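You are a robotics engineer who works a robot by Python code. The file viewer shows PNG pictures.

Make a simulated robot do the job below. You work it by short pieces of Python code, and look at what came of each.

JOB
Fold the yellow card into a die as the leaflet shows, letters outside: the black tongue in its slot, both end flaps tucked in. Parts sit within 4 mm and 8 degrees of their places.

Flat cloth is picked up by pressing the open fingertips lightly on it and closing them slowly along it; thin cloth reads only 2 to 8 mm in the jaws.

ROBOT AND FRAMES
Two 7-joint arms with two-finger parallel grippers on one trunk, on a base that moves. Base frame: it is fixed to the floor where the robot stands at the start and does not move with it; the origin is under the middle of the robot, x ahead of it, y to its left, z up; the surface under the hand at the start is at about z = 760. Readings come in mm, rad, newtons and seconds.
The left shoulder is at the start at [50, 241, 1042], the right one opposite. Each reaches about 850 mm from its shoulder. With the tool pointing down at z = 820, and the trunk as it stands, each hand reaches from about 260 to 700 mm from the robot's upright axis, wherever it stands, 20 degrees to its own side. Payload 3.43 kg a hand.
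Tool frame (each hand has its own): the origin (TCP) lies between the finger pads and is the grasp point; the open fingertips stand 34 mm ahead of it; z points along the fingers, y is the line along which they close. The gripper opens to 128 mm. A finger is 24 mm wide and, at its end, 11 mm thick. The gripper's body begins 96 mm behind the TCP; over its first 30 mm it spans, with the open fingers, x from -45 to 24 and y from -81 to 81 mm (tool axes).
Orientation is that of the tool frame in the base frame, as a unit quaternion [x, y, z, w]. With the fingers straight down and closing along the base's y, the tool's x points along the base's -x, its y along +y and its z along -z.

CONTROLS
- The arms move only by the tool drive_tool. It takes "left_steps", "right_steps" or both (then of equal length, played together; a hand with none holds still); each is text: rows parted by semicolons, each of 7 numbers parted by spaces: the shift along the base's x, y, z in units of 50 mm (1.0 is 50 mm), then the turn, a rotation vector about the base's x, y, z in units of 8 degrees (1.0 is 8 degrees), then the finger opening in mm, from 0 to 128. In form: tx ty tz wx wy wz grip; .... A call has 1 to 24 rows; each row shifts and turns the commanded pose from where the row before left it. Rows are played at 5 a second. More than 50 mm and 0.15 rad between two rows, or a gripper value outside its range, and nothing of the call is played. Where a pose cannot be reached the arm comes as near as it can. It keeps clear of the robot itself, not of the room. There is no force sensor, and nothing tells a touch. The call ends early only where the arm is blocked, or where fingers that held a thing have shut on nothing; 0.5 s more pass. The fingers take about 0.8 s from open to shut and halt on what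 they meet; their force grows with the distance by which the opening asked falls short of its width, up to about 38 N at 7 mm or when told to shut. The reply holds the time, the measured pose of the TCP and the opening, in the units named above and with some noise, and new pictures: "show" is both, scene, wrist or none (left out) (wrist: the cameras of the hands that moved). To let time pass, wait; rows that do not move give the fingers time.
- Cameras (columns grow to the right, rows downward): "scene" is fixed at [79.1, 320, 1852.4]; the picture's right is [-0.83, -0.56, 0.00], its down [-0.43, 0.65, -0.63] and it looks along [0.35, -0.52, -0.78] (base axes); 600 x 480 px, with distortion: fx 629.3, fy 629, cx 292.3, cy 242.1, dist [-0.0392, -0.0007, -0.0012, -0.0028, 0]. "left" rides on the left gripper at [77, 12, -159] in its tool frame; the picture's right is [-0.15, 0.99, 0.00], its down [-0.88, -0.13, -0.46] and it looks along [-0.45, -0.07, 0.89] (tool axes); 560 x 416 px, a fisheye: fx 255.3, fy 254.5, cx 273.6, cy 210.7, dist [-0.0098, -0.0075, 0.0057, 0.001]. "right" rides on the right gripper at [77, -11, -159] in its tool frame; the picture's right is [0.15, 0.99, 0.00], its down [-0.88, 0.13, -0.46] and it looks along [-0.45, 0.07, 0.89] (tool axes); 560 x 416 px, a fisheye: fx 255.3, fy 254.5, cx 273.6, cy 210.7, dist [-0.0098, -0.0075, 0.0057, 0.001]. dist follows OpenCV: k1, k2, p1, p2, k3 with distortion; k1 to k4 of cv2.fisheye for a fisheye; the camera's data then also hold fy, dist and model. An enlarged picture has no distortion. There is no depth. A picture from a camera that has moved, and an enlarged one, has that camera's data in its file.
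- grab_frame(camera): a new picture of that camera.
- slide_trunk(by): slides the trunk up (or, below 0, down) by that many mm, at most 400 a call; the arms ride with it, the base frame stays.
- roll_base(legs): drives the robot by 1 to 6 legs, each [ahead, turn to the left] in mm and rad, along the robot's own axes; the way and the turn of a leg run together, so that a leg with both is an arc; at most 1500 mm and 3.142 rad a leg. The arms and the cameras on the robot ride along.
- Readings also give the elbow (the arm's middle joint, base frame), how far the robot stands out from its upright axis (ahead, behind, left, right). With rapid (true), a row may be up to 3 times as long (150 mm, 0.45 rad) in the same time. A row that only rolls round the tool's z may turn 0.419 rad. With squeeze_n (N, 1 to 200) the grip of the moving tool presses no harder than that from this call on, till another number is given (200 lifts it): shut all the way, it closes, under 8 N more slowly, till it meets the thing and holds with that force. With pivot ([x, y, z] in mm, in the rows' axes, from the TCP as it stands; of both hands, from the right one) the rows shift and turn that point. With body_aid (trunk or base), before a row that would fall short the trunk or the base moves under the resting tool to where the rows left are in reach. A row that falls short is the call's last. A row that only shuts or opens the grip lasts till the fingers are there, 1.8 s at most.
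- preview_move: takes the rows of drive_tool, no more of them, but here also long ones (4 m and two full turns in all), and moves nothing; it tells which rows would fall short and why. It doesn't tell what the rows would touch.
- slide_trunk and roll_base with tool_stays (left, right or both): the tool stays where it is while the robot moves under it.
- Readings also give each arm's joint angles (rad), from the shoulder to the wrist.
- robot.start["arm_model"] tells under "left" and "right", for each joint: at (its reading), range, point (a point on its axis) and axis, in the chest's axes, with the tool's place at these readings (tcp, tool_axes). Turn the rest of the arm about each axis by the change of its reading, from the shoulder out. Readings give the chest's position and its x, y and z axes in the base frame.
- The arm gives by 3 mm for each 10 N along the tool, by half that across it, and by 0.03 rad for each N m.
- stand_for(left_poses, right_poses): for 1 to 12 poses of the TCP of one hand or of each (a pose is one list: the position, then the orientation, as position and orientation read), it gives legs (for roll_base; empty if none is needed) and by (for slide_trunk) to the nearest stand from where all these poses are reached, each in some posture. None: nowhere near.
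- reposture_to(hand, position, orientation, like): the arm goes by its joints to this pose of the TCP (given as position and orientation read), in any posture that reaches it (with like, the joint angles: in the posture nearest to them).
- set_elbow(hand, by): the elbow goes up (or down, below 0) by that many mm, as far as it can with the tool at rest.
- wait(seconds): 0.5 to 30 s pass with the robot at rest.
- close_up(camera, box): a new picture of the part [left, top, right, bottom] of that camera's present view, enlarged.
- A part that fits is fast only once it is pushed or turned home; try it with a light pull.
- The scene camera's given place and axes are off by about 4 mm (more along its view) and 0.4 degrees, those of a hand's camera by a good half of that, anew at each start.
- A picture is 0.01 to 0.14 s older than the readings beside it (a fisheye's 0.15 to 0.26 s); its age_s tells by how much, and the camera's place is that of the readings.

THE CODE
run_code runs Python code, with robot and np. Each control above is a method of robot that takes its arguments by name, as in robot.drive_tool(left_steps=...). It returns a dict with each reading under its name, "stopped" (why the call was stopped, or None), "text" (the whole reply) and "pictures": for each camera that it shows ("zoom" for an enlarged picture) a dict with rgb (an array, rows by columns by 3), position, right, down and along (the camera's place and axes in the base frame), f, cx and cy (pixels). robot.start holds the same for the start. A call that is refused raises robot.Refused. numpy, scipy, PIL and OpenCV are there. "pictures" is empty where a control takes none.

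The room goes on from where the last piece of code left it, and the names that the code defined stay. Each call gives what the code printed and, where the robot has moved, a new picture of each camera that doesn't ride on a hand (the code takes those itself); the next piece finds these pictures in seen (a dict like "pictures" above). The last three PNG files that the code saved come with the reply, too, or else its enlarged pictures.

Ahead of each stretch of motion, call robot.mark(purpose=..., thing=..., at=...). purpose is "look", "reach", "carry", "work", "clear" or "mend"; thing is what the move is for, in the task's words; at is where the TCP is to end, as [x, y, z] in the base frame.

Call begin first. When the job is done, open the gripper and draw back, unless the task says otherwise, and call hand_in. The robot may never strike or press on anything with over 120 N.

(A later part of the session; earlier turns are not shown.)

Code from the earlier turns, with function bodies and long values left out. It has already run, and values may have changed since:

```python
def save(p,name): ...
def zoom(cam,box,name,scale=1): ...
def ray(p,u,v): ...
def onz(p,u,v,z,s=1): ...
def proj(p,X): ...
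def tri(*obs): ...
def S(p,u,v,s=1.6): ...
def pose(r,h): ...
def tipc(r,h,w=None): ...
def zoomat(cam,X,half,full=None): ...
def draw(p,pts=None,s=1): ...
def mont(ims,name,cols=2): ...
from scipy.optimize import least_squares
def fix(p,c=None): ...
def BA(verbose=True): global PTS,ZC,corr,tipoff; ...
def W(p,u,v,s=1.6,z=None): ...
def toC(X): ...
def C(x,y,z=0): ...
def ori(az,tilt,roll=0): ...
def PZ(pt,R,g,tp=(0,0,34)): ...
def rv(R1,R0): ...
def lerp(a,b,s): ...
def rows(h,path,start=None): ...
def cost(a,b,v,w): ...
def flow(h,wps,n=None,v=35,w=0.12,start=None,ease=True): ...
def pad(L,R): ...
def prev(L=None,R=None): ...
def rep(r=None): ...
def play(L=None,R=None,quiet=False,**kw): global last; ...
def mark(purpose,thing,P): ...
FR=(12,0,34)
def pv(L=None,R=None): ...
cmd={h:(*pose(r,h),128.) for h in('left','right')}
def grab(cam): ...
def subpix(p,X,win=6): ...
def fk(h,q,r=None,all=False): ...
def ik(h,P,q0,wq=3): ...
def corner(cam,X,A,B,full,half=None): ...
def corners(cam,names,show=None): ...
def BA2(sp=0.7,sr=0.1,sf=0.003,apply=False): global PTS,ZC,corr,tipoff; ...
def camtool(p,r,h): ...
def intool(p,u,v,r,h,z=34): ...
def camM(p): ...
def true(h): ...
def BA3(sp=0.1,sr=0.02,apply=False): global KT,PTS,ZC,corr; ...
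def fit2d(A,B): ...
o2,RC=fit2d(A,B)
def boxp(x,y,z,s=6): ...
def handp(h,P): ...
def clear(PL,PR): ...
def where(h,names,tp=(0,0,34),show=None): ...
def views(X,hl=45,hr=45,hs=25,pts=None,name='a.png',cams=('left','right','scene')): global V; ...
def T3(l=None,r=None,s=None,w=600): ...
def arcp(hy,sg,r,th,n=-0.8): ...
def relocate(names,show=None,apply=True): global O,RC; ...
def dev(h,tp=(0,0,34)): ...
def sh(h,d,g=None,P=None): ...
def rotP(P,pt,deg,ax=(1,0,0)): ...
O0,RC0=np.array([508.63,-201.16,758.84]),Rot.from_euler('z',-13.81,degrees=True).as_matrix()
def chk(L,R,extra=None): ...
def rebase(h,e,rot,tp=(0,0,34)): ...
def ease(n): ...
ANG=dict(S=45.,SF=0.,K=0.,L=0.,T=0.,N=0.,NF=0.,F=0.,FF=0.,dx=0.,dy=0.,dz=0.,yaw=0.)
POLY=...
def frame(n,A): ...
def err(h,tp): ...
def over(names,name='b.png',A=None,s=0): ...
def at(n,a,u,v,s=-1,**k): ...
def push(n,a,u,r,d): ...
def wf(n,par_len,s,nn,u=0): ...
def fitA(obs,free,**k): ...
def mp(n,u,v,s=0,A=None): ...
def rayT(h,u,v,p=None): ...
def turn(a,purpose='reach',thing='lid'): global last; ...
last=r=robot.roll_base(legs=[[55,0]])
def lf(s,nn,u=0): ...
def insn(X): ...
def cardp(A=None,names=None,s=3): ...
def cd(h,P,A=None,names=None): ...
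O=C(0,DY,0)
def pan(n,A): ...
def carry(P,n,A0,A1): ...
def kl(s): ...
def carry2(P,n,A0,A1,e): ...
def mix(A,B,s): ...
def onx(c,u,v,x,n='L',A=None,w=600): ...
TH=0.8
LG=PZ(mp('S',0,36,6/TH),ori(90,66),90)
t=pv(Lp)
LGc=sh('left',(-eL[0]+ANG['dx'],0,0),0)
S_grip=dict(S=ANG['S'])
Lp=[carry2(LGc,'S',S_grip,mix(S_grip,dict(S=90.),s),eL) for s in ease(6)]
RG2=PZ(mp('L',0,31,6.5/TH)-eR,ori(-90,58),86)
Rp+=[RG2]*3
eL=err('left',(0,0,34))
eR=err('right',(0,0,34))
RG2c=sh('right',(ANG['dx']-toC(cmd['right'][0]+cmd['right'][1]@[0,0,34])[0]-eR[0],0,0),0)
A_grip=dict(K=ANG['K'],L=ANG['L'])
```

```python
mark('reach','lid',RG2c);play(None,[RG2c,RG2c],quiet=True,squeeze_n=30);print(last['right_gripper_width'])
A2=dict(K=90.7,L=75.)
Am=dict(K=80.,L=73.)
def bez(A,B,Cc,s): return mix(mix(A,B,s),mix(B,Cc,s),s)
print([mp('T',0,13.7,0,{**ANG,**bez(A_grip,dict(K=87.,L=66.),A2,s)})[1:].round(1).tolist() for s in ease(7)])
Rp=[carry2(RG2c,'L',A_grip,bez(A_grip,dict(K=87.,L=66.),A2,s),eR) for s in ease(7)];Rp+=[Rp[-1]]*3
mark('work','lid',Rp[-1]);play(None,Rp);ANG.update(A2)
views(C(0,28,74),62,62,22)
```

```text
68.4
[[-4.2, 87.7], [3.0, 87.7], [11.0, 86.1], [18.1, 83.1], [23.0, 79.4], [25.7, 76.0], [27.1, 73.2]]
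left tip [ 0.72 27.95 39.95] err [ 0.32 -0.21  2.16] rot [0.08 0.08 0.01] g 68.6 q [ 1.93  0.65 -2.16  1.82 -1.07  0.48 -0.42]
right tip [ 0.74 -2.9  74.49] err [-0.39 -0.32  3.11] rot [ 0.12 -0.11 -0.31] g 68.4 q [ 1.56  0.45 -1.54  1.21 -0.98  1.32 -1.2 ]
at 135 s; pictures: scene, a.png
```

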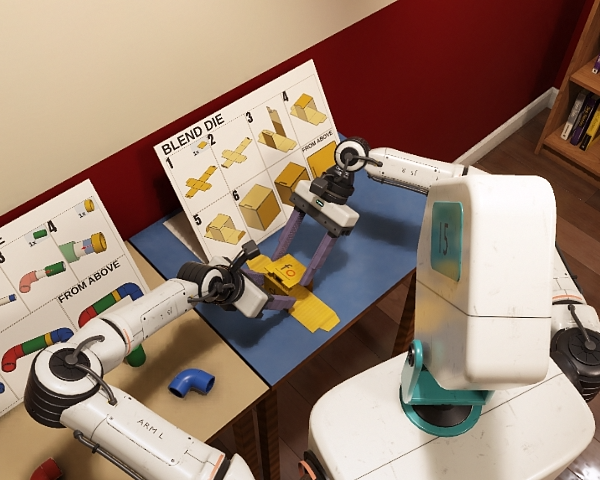

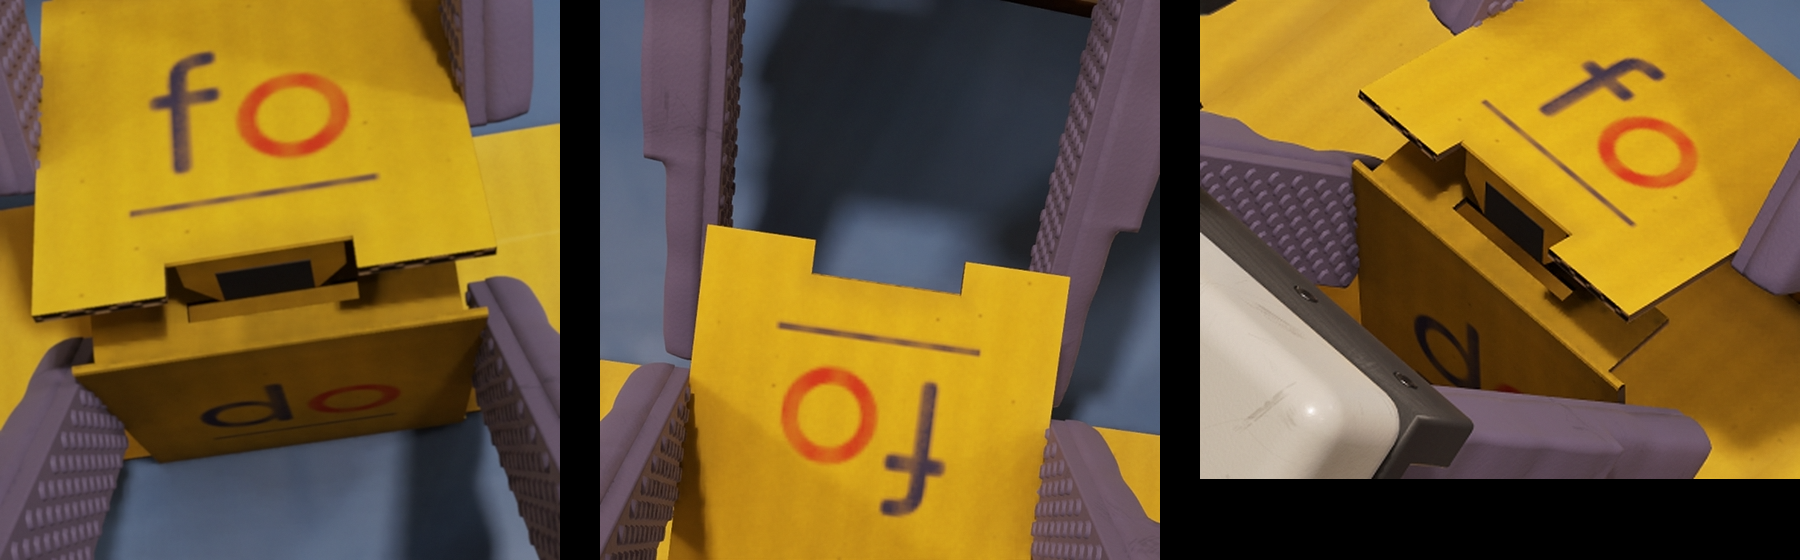

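```python
A_cmd=dict(K=ANG['K'],L=ANG['L'])
fitA([((32,316),('L',35,70.3,-1)),((497,247),('L',-35,70.3,-1)),((222,300),('T',7.55,13.7,-1)),((315,287),('T',-7.55,13.7,-1)),((187,307),('SF',14.4,8.2,-1)),((188,322),('SF',14.4,4.8,-1)),((357,283),('SF',-14.4,8.2,-1)),((358,297),('SF',-14.4,4.8,-1)),((73,373),('S',35,68.5,-1)),((488,316),('S',-35,68.5,-1)),((160,462),('S',35,0,-1)),
((708,225),('L',-35,70.3,-1)),((1070,278),('L',35,70.3,-1)),
((1360,92),('L',35,70.3,-1)),((1629,315),('L',-35,70.3,-1)),((1485,213),('T',7.55,13.7,-1)),((1542,261),('T',-7.55,13.7,-1)),((1464,198),('SF',14.4,8.2,-1)),((1452,206),('SF',14.4,4.8,-1)),((1577,294),('SF',-14.4,8.2,-1)),((1566,302),('SF',-14.4,4.8,-1)),((1353,165),('S',35,68.5,-1)),((1620,388),('S',-35,68.5,-1)),((1667,320),('SF',-31,15.5,-1))],['S','SF','K','L','T','dx','dy','yaw'],pri=dict(T=1.,SF=1.5,dy=1.))
print(mp('T',0,13.7,0),mp('SF',0,6.5,-1))
```

```text
{'S': '89.4+-0.3', 'SF': '88.6+-1.3', 'K': '91.1+-0.3', 'L': '73.9+-0.6', 'T': '101.0+-0.8', 'dx': '0.1+-0.4', 'dy': '-2.2+-0.4', 'yaw': '0.2+-0.2'} res [0.13 0.08 0.38 0.01 0.27 0.42 0.46 0.43 0.16 0.37 0.14 0.01 0.01 0.39 0.19 0.13 0.21 0.37 0.65 0.68 0.72 0.33 0.12 0.23]
{'left': array([-2.22,  0.35,  0.53]), 'right': array([-0.31, -0.26, -0.14]), 'scene': array([0.1 , 0.11, 0.  ])}
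[-0.01 26.23 73.96] [-0.02 27.05 70.22]
at 135 s; pictures: none, as the robot has not moved
```

```python
SLOT=mp('SF',0,6.5,0);A_now=dict(K=ANG['K'],L=ANG['L']);P_now=cmd['right']
def solveKL(v,T,dy=0):
    s=least_squares(lambda x:(mp('T',0,v,0,{**ANG,'K':x[0],'L':x[1],'T':T})-SLOT-[0,dy,0])[1:],[90,80]);return dict(K=s.x[0],L=s.x[1])
def goKL(A): return carry2(P_now,'L',A_now,A,eR)
As=[solveKL(v,101,0.2) for v in(17,15.5,14,12.5,11,9.5,9)];print(As[-1])
Rp=[goKL(A) for A in As];Rp+=[Rp[-1]]*2
mark('work','black tongue into its slot',Rp[-1]);play(None,Rp)
views(C(0,28,74),62,62,22)
```

```text
{'K': np.float64(91.8267097133645), 'L': np.float64(81.61797400245612)}
left tip [ 0.74 27.85 39.95] err [ 0.34 -0.31  2.16] rot [0.08 0.08 0.01] g 68.6 q [ 1.93  0.65 -2.17  1.82 -1.07  0.48 -0.42]
right tip [ 1.5  -1.78 68.27] err [0.37 0.16 1.97] rot [ 0.   -0.1  -0.13] g 68.4 q [ 1.63  0.39 -1.6   1.24 -1.07  1.33 -1.1 ]
at 137 s; pictures: scene, a.png
```

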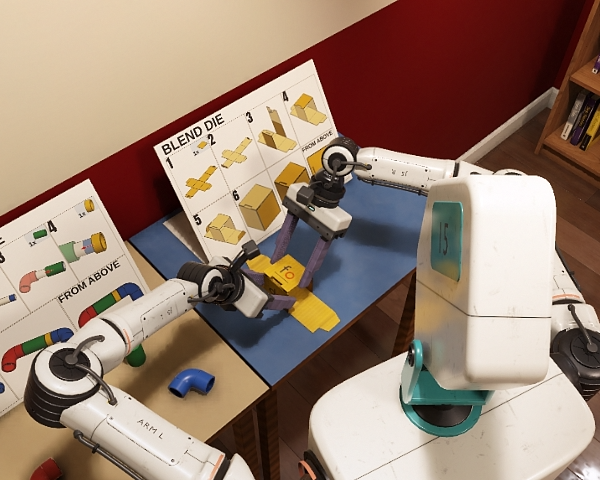

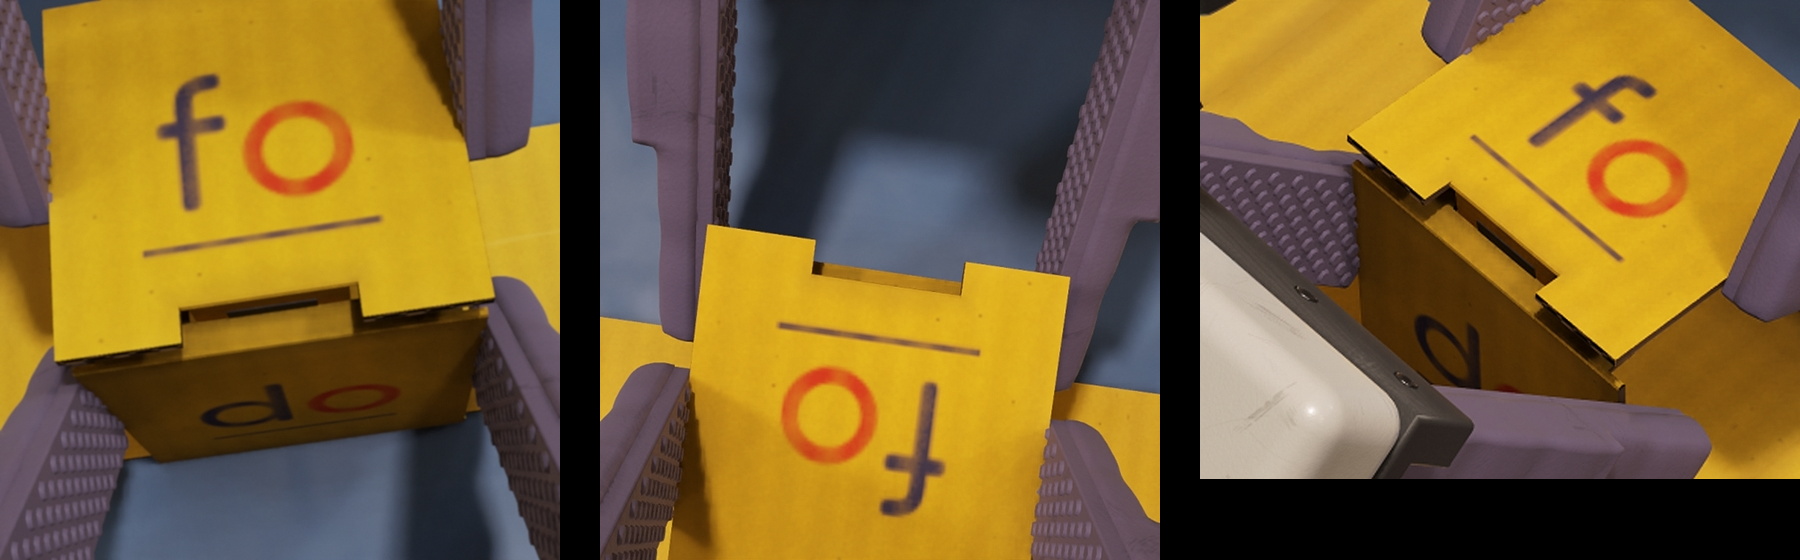

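```python
As=[solveKL(9,T,-d) for T,d in((92,0.2),(80,0.3),(70,0.3),(64,0.3))];print(As[-1])
Rp=[goKL(A) for A in As];Rp+=[Rp[-1]]*2
mark('work','black tongue',Rp[-1]);play(None,Rp)
views(C(0,28,74),62,62,22)
```

```text
{'K': np.float64(86.8969347963804), 'L': np.float64(87.6645541972505)}
left tip [ 0.76 27.75 39.95] err [ 0.36 -0.4   2.16] rot [0.08 0.08 0.01] g 68.6 q [ 1.93  0.65 -2.17  1.82 -1.07  0.48 -0.42]
right tip [ 1.2  -6.86 66.98] err [0.05 1.18 1.41] rot [ 0.11 -0.03 -0.17] g 68.4 q [ 1.64  0.39 -1.61  1.23 -1.08  1.35 -1.11]
at 139 s; pictures: scene, a.png
```

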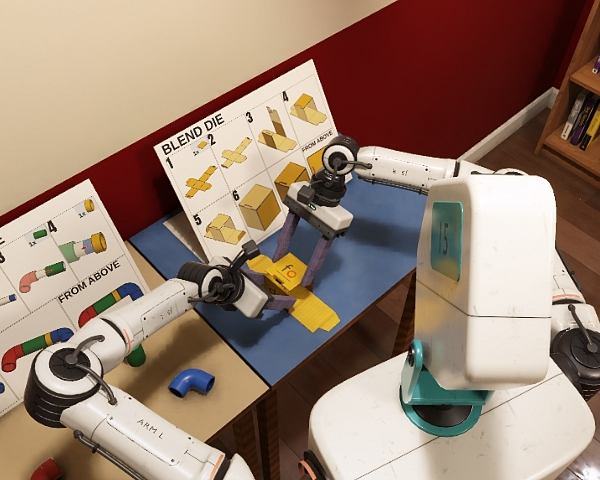

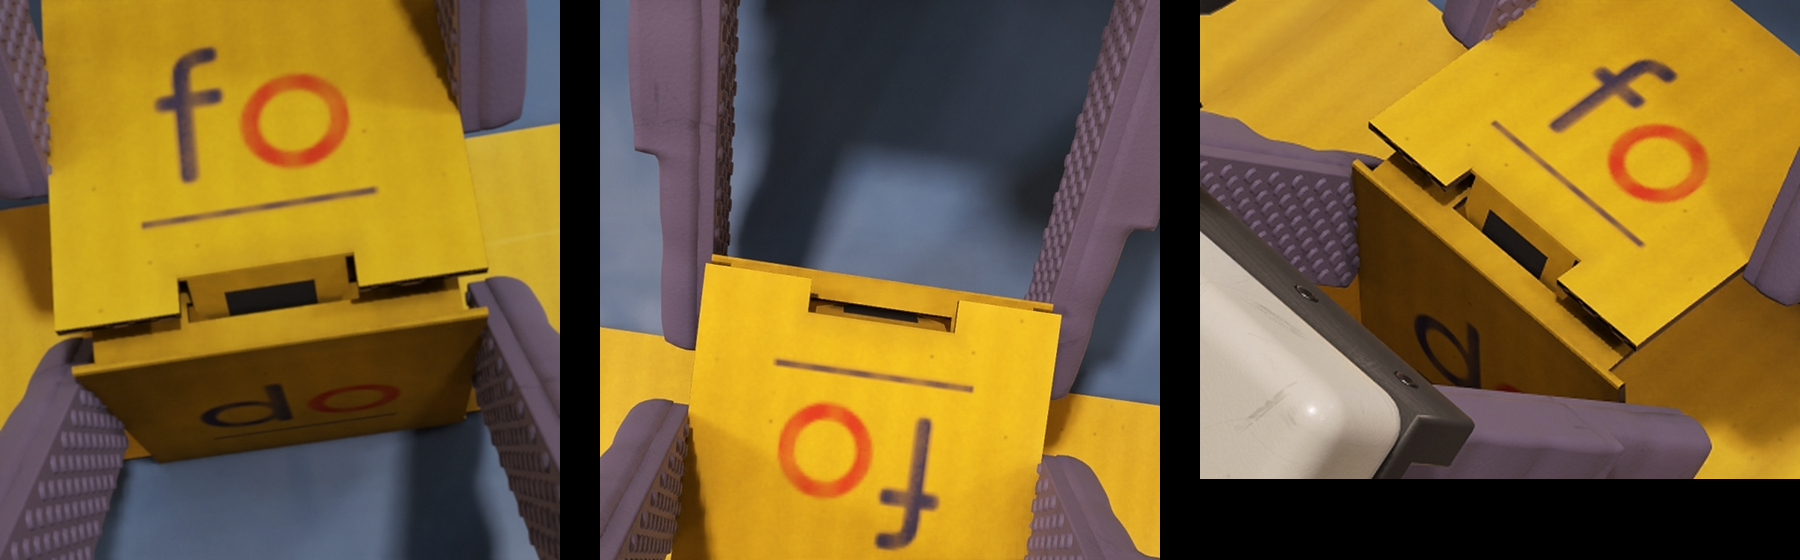

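```python
last=robot.wait(seconds=15)
As=[solveKL(v,T,0) for v,T in((8.5,76),(7.5,88),(6,92),(4.5,92),(3,91),(2,90),(1,90),(0.3,90))];print(As[-1],As[-3])
Rp=[goKL(A) for A in As];Rp+=[Rp[-1]]*3
mark('work','black tongue into its slot',Rp[-1]);play(None,Rp)
views(C(0,28,74),62,62,22)
```

```text
{'K': np.float64(90.77290070444481), 'L': np.float64(90.56298070979418)} {'K': np.float64(90.74762493914186), 'L': np.float64(89.04969420581274)}
left tip [ 1.   27.74 39.88] err [ 0.6  -0.42  2.09] rot [-0.25  0.13  0.24] g 68.6 q [ 1.93  0.65 -2.16  1.82 -1.07  0.47 -0.42]
right tip [ 1.7  -2.74 64.41] err [0.57 1.37 2.69] rot [0.59 0.2  0.09] g 68.4 q [ 1.68  0.34 -1.65  1.24 -1.13  1.36 -1.03]
at 156 s; pictures: scene, a.png
```

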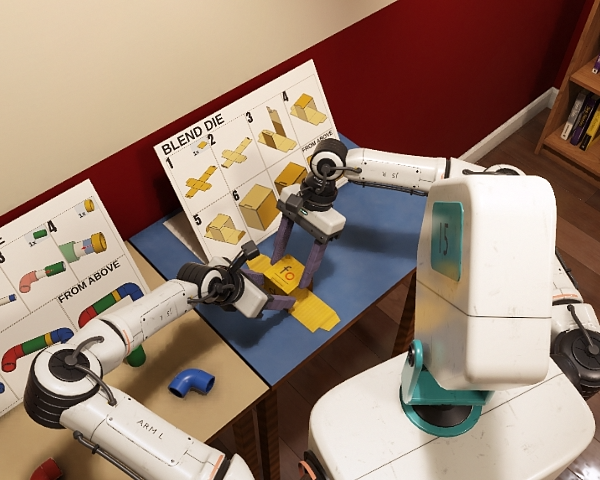

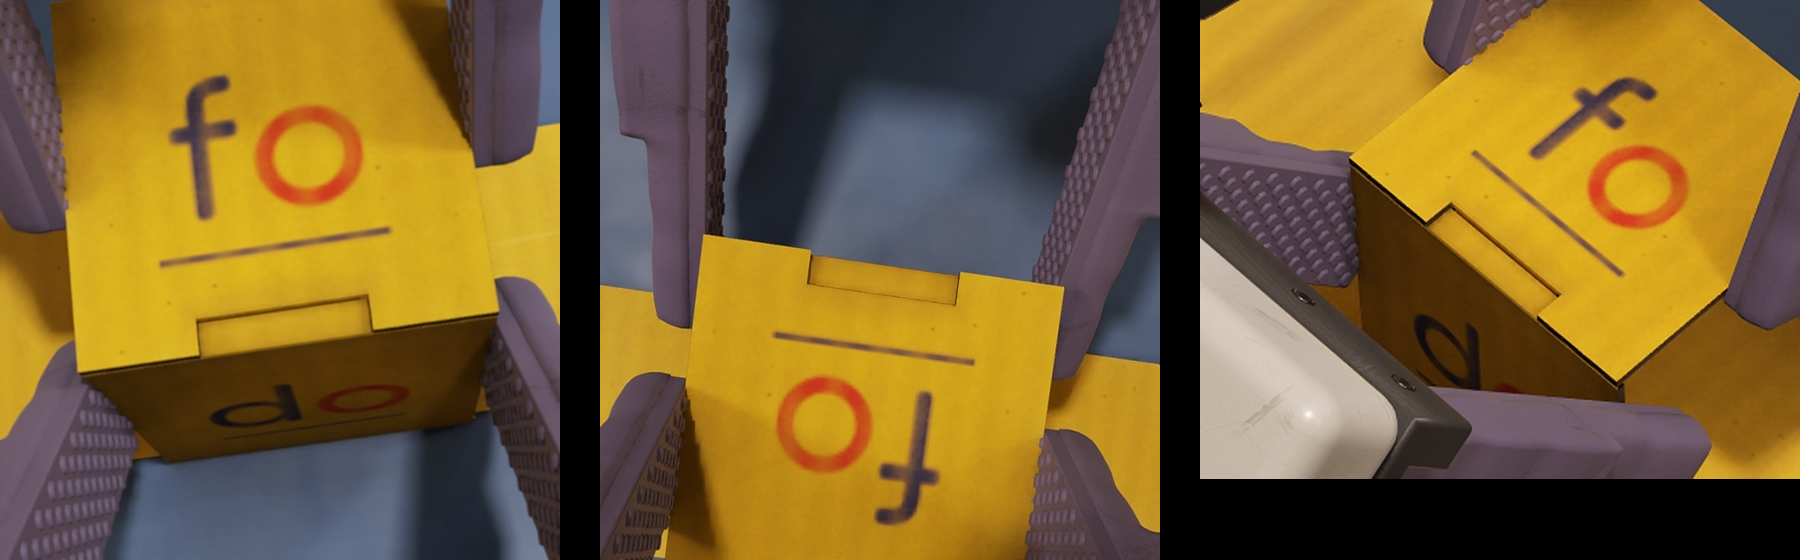

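```python
Rp=[goKL(solveKL(v,90,0)) for v in(2,3.5,4.6)];Rp+=[Rp[-1]]*3
mark('work','light pull on the lid',Rp[-1]);play(None,Rp)
views(C(0,28,74),62,62,22)
```

```text
left tip [ 0.81 28.31 39.91] err [0.41 0.15 2.12] rot [0.19 0.04 0.12] g 68.6 q [ 1.93  0.65 -2.17  1.82 -1.07  0.48 -0.42]
right tip [ 1.68 -3.64 65.3 ] err [0.55 0.12 1.32] rot [-0.36 -0.05 -0.1 ] g 68.4 q [ 1.66  0.36 -1.62  1.24 -1.11  1.35 -1.06]
at 157 s; pictures: scene, a.png
```

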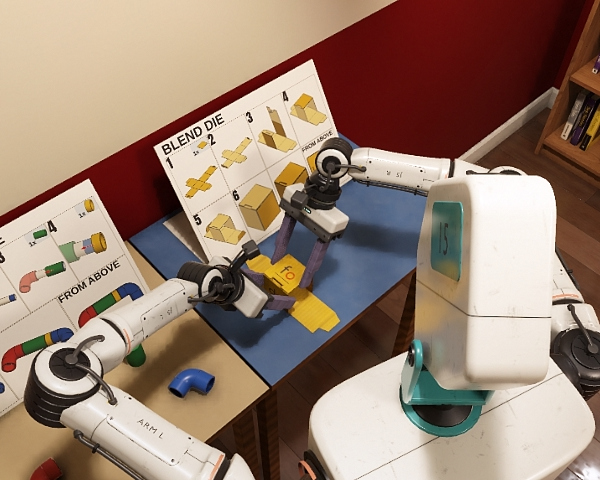

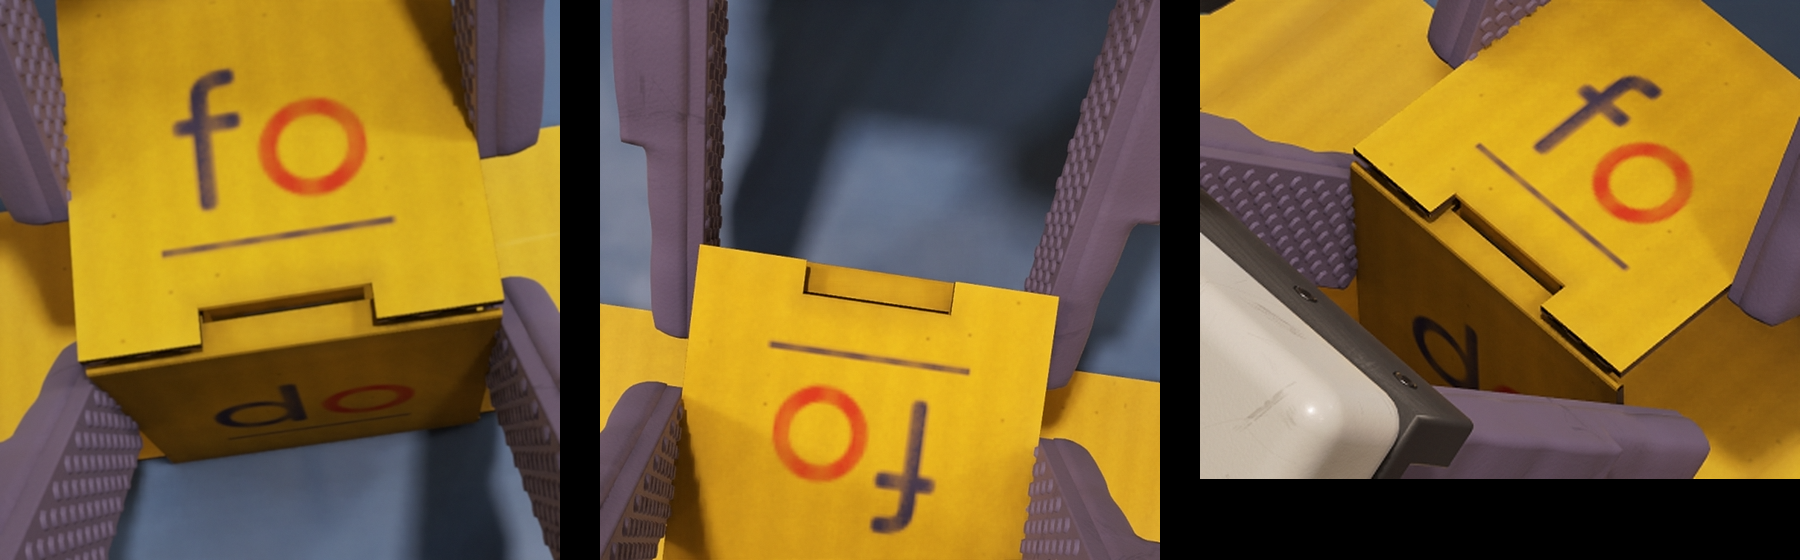

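```python
Rp=[goKL(solveKL(v,90,0)) for v in(3,1.6,1.0)];Rp+=[Rp[-1]]
mark('work','lid',Rp[-1]);play(None,Rp,quiet=True)
ANG.update(K=90.5,L=89.5,S=89.5,T=92.)
print((O-O0)@RC0,np.degrees(rv(RC,RC0)))
Lp=[sh('left',(0,0,0),88)]*2;Lp+=flow('left',[PZ((0,75,70),ori(90,40),88),PZ((0,125,85),ori(90,35),84)],n=6,start=Lp[-1])
R0=cmd['right'];cen=(ANG['dx'],ANG['dy'],0);tgt=toC(O0+RC0@[-2,-58,0]);d=tgt-np.array(cen);d[2]=0;print(d)
rot=-90-np.degrees(rv(RC,RC0))[2]
Rp=[R0]*6+[sh(None,d*s+[0,0,2.5*min(1,5*s,5*(1-s))],None,rotP(R0,cen,rot*s,(0,0,1))) for s in ease(15)];Rp+=[Rp[-1]]*2
chk(Lp,[(p,R,70) for p,R,g in Rp]);t=pv(Lp,Rp);print(t);assert 'every' in t
mark('carry','yellow card',Rp[-1]);play(Lp,Rp)
O=O0+RC0@[-2,-58,0];RC=RC0.copy();ANG.update(dx=0.,dy=0.,yaw=-90.)
views(C(0,0,35),90,130,60);SFT={};over(list(POLY))
```

```text
[  3.09 -93.36   0.  ] [0. 0. 2.]
[-3.94 37.71  0.  ]
{'all': 23.0, 'body': 35.0, 'zL': 108.0, 'zR': 166.0} pipes 104 leaflet 95 rows 23
every row is in reach
left tip [  0.51 125.16  85.33] err [0.51 0.16 0.33] rot [-0.06 -0.03  0.41] g 84.8 q [ 2.1   0.92 -2.16  1.94 -1.04  0.76 -0.49]
right tip [-4.71 35.2  65.02] err [1.01 0.66 2.93] rot [ 0.16 -0.02 -0.06] g 68.4 q [ 1.99  0.19 -1.93  1.72 -1.57  1.11  1.25]
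at 163 s; pictures: scene, a.png, b.png
```

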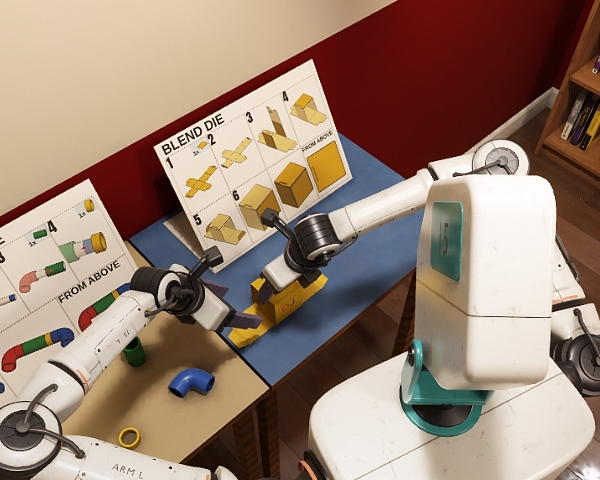

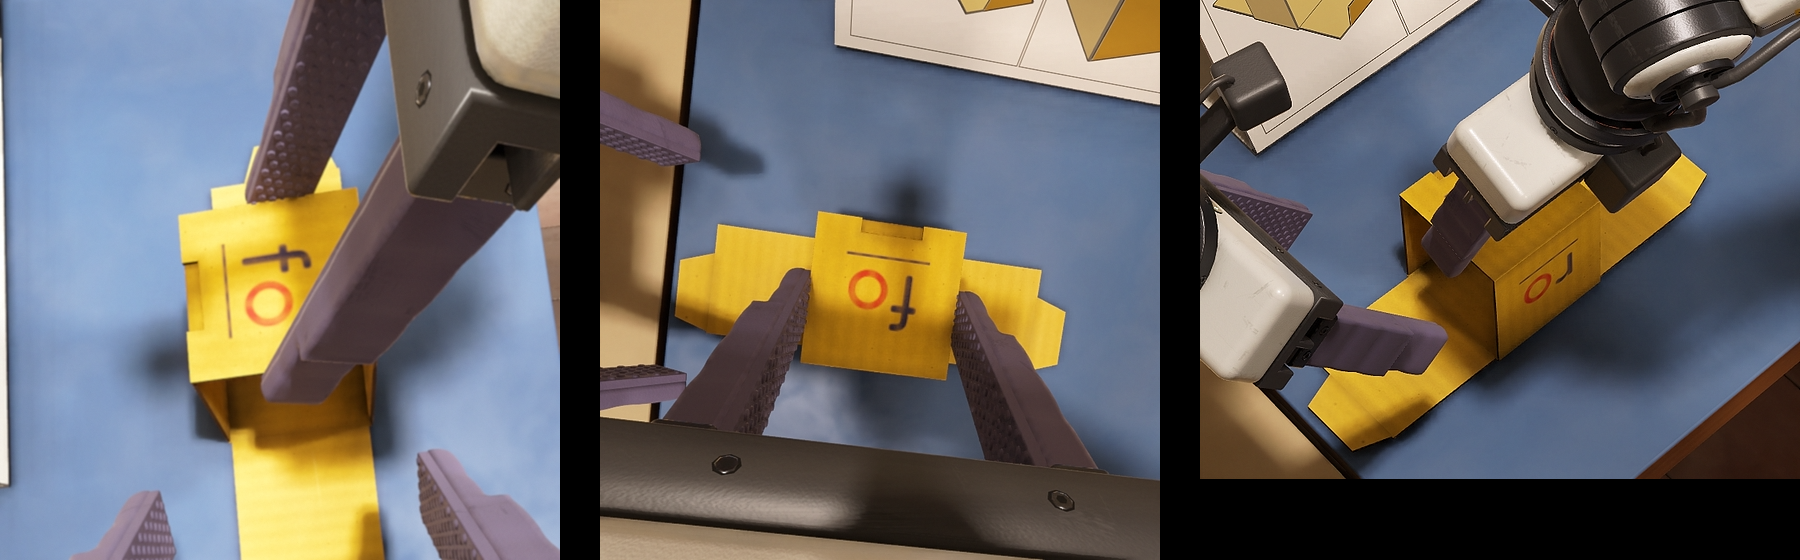

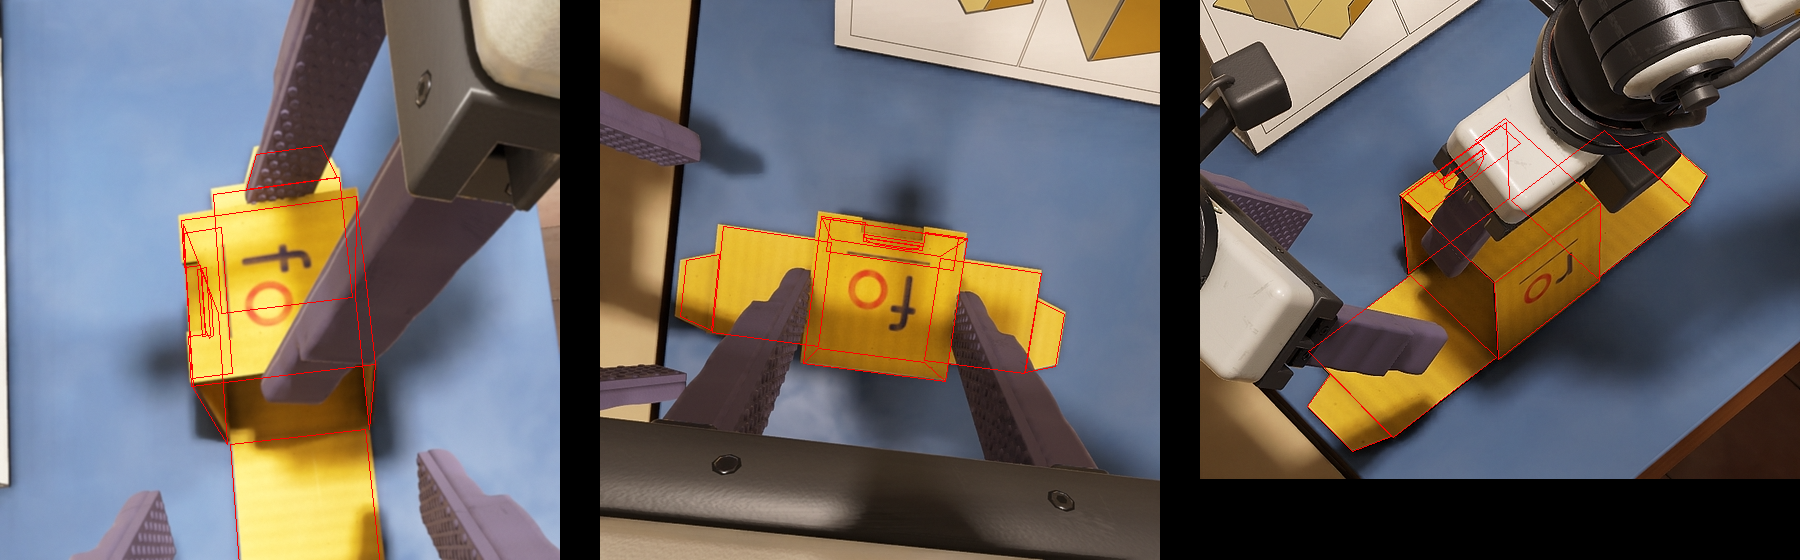

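```python
RW=PZ((-48,-200,50),ori(-90,58,90),16)
Rp=[sh('right',(0,0,0),86)]*2;Rp+=flow('right',[sh('right',(-8,0,28),86),PZ((-25,-100,95),ori(-110,35,70),40),RW],start=Rp[-1],v=28,w=0.11)
LA=PZ((0,-99,8),ori(90,0),84)
Lp=[cmd['left']]*6+flow('left',[PZ((0,-20,95),ori(90,18),84),PZ((0,-90,70),ori(90,4),84),LA],n=12);Lp+=[LA]*3
print([cd('left',P) for P in Lp[6:]],[cd('right',P) for P in Rp]);chk(Lp,Rp);t=pv(Lp,Rp);print(t)
```

```text
[35.0, 25.1, 18.3, 16.7, 19.9, 17.7, 12.9, 28.7, 43.7, 43.3, 25.5, 10.9, 10.9, 10.9, 10.9] [7.0, 7.0, 10.6, 17.2, 21.1, 25.1, 30.3, 46.5, 65.8, 68.2, 73.2, 81.6, 92.4]
{'all': 22.0, 'body': 33.0, 'zL': 138.0, 'zR': 49.0} pipes 104 leaflet 95 rows 21
every row is in reach
at 163 s; pictures: scene
```

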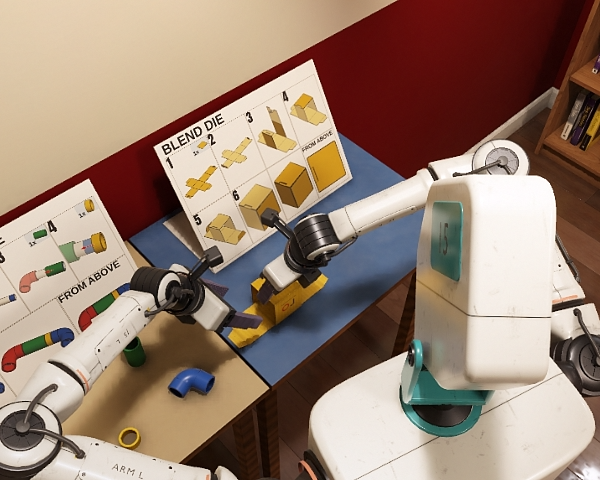

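```python
mark('reach','right end panel',LA);play(Lp,Rp,squeeze_n=22)
views(C(0,-50,35),110,55,50)
zt=zoomat('right',C(25,-10,62),18,fix(grab('right')));draw(zt,None,1.5).save('b.png')
```

```text
left tip [  1.42 -98.27  10.76] err [1.42 0.73 2.76] rot [ 0.27 -0.21  0.16] g 84.8 q [ 1.84 -0.22 -2.14  0.88 -0.95  1.29 -0.35]
right tip [ -47.88 -199.59   52.71] err [0.12 0.41 2.71] rot [ 0.33  0.12 -0.07] g 15.5 q [ 1.39  0.76 -1.54  0.98 -0.61  1.55 -0.17]
at 168 s; pictures: scene, a.png, b.png
```

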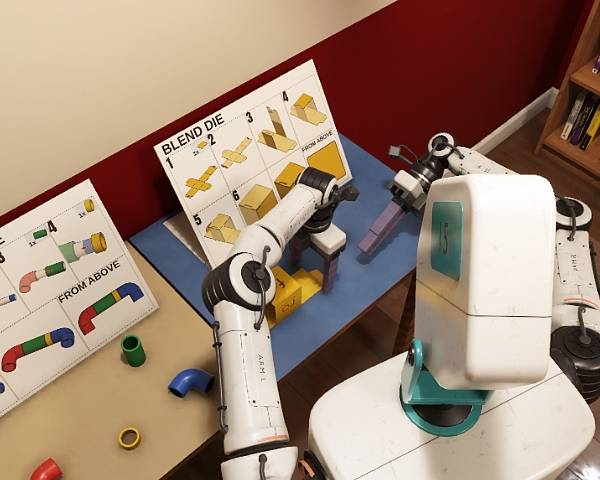

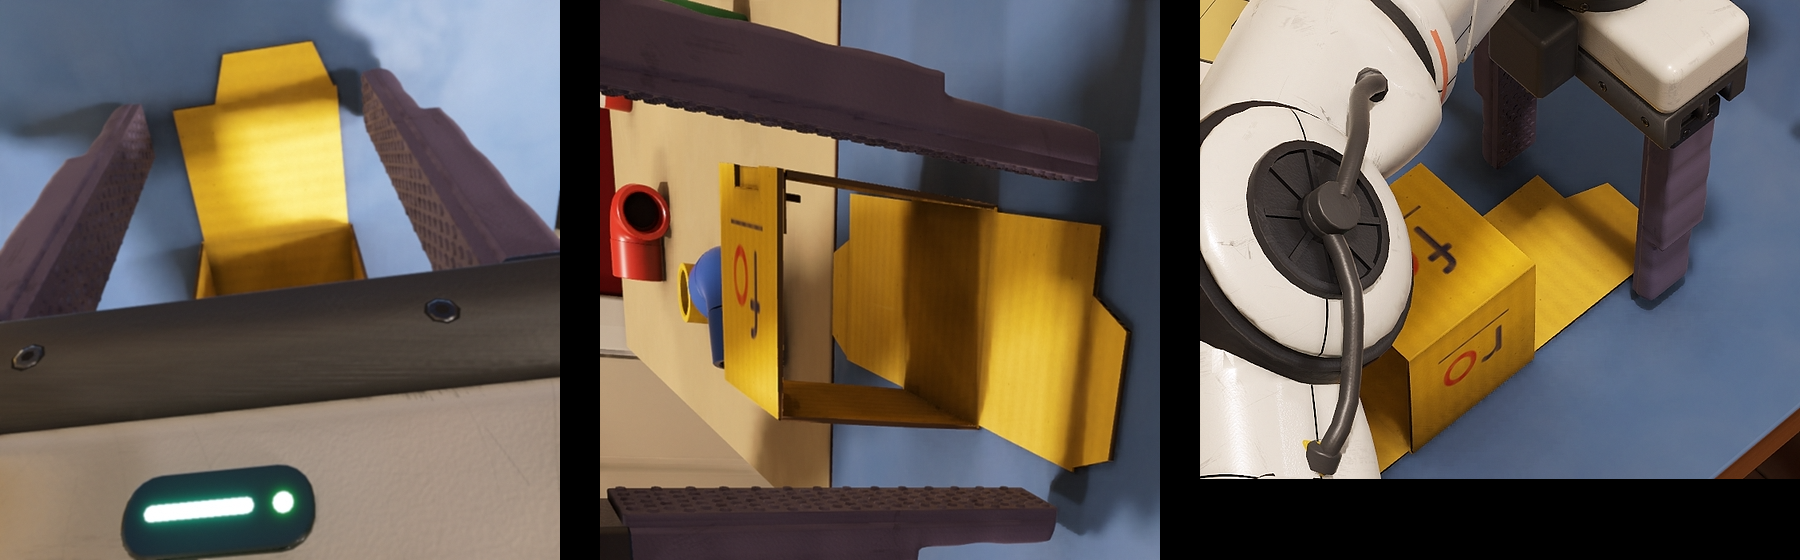

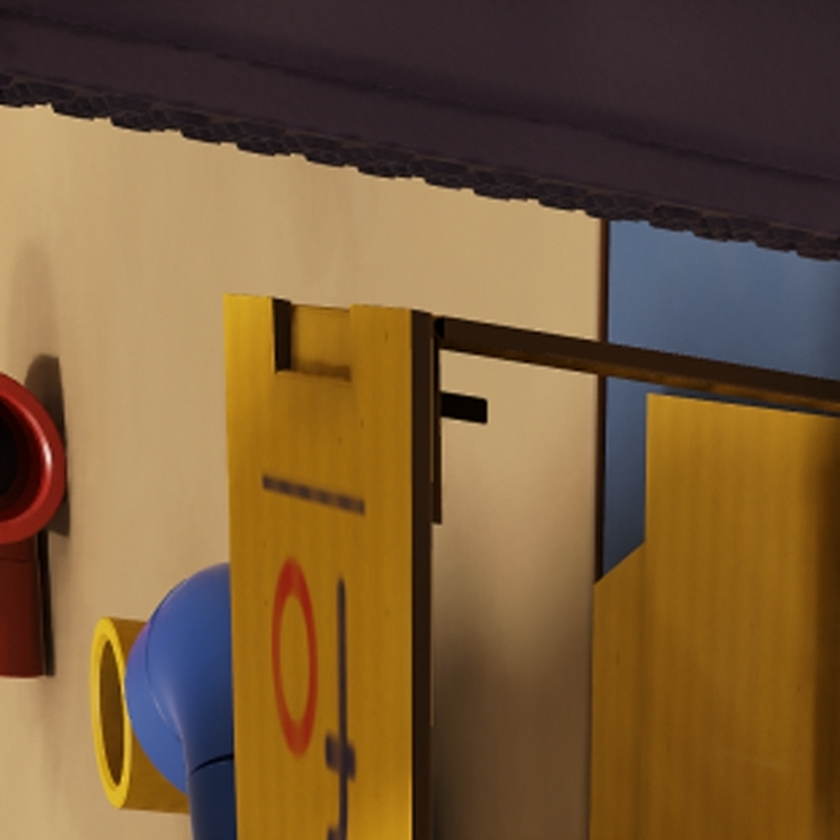

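```python
fitA([((174,112),('F',33.5,67.7,1)),((222,54),('FF',9,19.8,1)),((313,42),('FF',-25.8,19.8,1)),((336,86),('F',-33.5,67.7,1)),((216,104),('FF',15.8,0,1)),
((777,168),('L',35,70.3,-1)),((778,420),('L',35,-.5,-1)),((719,163),('L',-35,70.3,-1)),((1100,226),('F',33.5,67.7,1)),((1127,331),('FF',9,19.8,1)),((1112,459),('FF',-25.8,19.8,1)),((998,207),('S',35,0,-1)),((980,430),('K',35,0,-1)),((850,194),('N',33.5,67.7,1)),
((1424,164),('L',35,70.3,-1)),((1535,266),('L',35,-.5,-1)),((1408,367),('L',-35,-.5,-1)),((1412,453),('K',-35,0,-1)),((1537,175),('F',33.5,67.7,1)),((1608,182),('FF',9,19.8,1))],['S','K','L','dx','dy','yaw'])
eL=err('left',(0,0,34));eR=err('right',(0,0,34));over(list(POLY))
```

```text
{'S': '-1.6+-23.0', 'K': '89.6+-0.1', 'L': '90.5+-0.2', 'dx': '-0.4+-0.4', 'dy': '1.0+-0.3', 'yaw': '-89.7+-0.1'} res [0.48 0.6  0.52 0.54 0.1  0.24 0.46 0.3  0.72 0.34 0.79 0.17 0.91 0.74 1.18 0.53 1.65 0.53 0.38 0.83]
{'left': array([ 0.36,  0.18, -1.29]), 'right': array([-1.8 , -0.29, -0.69]), 'scene': array([ 0.06,  0.  , -0.04])}
left pt [  0.57 -97.68   9.75] minus cmd [0.57 1.32 1.75]
right pt [ -48.98 -199.44   51.48] minus cmd [-0.98  0.56  1.48]
at 168 s; pictures: b.png
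```

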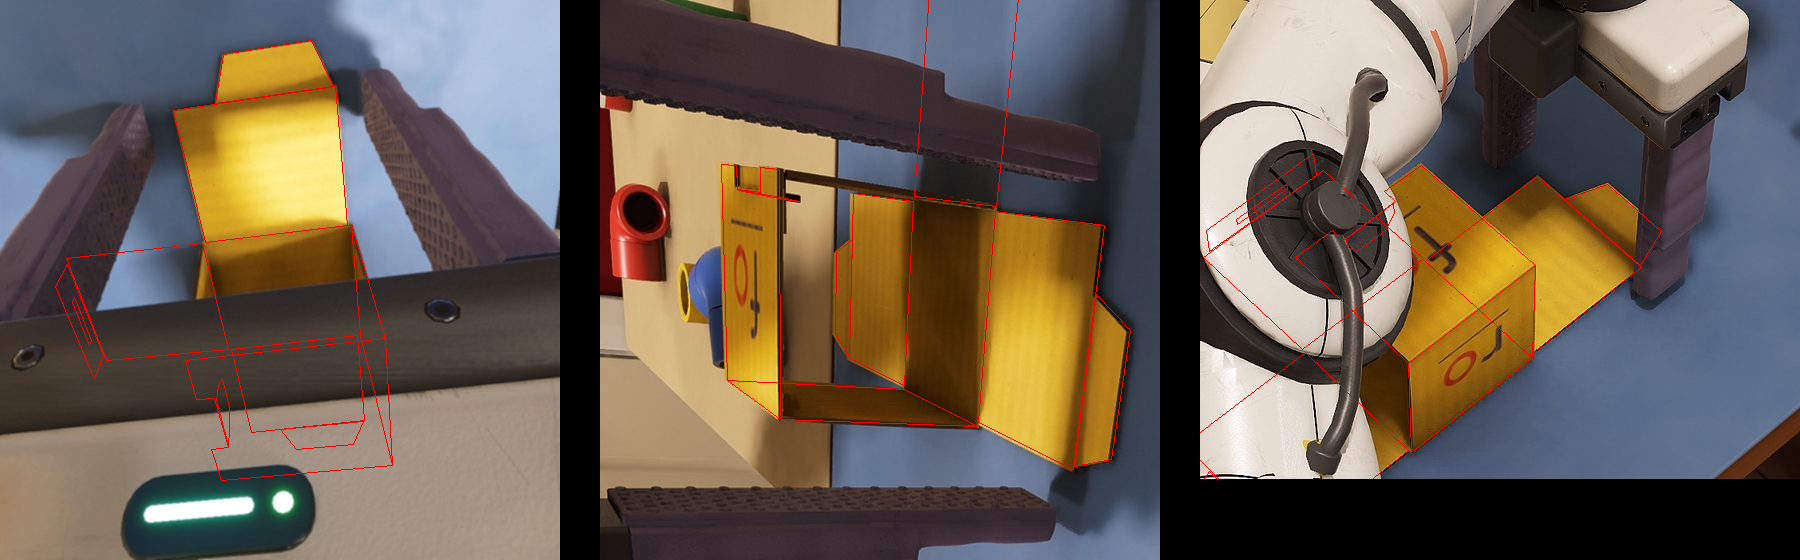

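```python
ANG.update(S=90.)
LP=PZ((-0.6,-99.3,-2.2),ori(90,0),80)
mark('reach','right end panel',LP);play([PZ((-0.4,-99.3,2),ori(90,0),82),LP,sh(None,(0,0,0),0,LP),sh(None,(0,0,0),0,LP)])
assert 63<last['left_gripper_width']<68
L0=cmd['left'];AL=38
Lp=[sh(None,(0,0,1.8*min(1,3*s)),None,rotP(L0,(0,-35.3,0),-AL*s)) for s in ease(8)]
ANG.update(F=float(AL))
print('box clearance',cd('left',sh(None,(0,1.3,1.2),66,Lp[-1]),None,['K','S','L']))
def ef(s,nn,u=-8.4,n='F'): return wf(n,68,s,nn,u)
RI=ori(-90,90-AL,90)
Rp=[cmd['right']]*3+flow('right',[PZ(ef(42,-24)-eR,RI,16),PZ(ef(25,-22)-eR,RI,16)],n=7);Rp+=[Rp[-1]]*3
chk([(p,R,66) for p,R,g in Lp],Rp);t=pv(Lp,Rp);print(t);assert 'every' in t
mark('work','right end panel',Lp[-1]);play(Lp,Rp)
views(C(*ef(-10,5,0)),75,65,32)
```

```text
left tip [  0.6  -99.99   1.06] err [ 1.2  -0.69  3.26] rot [0.07 0.09 0.  ] g 65.8 q [ 1.82 -0.22 -2.15  0.87 -0.96  1.28 -0.35]
right tip [ -48.07 -199.64   52.71] err [-0.07  0.36  2.71] rot [ 0.33  0.12 -0.07] g 15.5 q [ 1.39  0.76 -1.54  0.97 -0.61  1.55 -0.17]
box clearance 10.0
{'all': 21.0, 'body': 75.0, 'zL': 114.0, 'zR': 49.0} pipes 185 leaflet 90 rows 13
every row is in reach
left tip [  0.33 -87.15  42.27] err [ 0.93 -0.06  2.8 ] rot [ 0.26 -0.11 -0.06] g 65.8 q [ 1.86  0.4  -2.06  1.61 -1.1   0.56 -0.32]
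right tip [  -7.32 -119.49   41.12] err [-0.2   1.99  1.47] rot [-0.03  0.17 -0.17] g 15.5 q [ 1.45  0.61 -1.61  1.06 -0.68  1.36 -0.01]
at 173 s; pictures: scene, a.png
```

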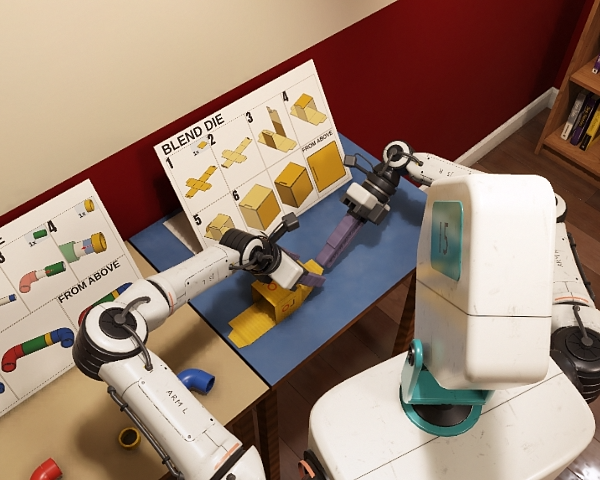

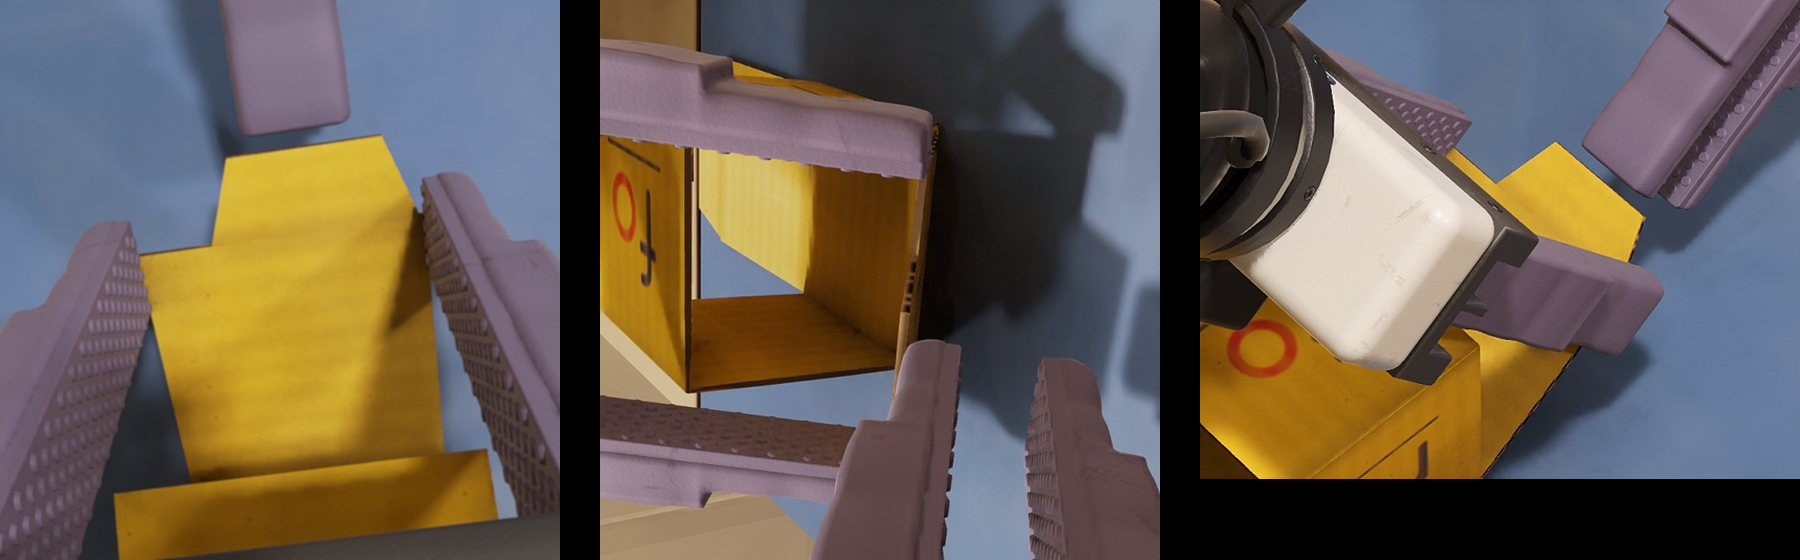

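```python
fitA([((139,256),('F',33.5,67.7,1)),((226,159),('FF',9,19.8,1)),((382,136),('FF',-25.8,19.8,1)),((213,246),('FF',15.8,0,1)),((114,493),('L',35,70.3,-1)),((487,449),('L',35,-.5,-1)),
((686,392),('L',35,-.5,-1)),((721,241),('NF',-25.8,19.8,1)),((909,258),('FF',9,19.8,1)),((939,124),('S',35,0,-1)),
((1556,143),('FF',9,19.8,1)),((1644,218),('FF',-25.8,19.8,1)),((1496,184),('FF',15.8,0,1)),((1480,343),('L',35,-.5,-1))],['F','FF','dx','dy','dz','yaw','roll'],pri=dict(FF=1.5))
eL=err('left',(0,0,34));eR=err('right',(0,0,34));over(['F','FF','L','K'])
def insn(X,n='F'): 
    o=ef(0,0,0,n);return np.array([(X-o)@(ef(1,0,0,n)-o),(X-o)@(ef(0,1,0,n)-o),(X-o)@(ef(0,0,1,n)-o)])
def tipC(h): return toC(cmd[h][0]+cmd[h][1]@[0,0,34])
print(insn(tipC('right')+eR),insn(tipC('left')+eL),mp('F',0,0,0),mp('N',0,0,0))
```

```text
{'F': '32.5+-0.3', 'FF': '6.9+-1.2', 'dx': '-4.3+-0.5', 'dy': '-0.4+-0.6', 'dz': '-1.7+-0.9', 'yaw': '-86.3+-0.1', 'roll': '-2.4+-0.1'} res [1.07 2.   3.38 1.03 4.77 3.3  1.2  3.93 5.35 1.78 1.94 2.15 0.55 3.48]
{'left': array([ 0.69,  0.66, -0.04]), 'right': array([-2.05, -3.54, -0.38]), 'scene': array([0.05, 0.12, 0.02])}
left pt [ -0.13 -85.87  42.15] minus cmd [0.47 1.22 2.68]
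right pt [ -10.41 -120.69   40.64] minus cmd [-3.29  0.79  0.99]
[ 24.26 -15.9  -13.78] [-2.85  4.83 -1.29] [ -2.09 -35.2    0.94] [-6.57 34.6  -2.  ]
at 173 s; pictures: b.png
```

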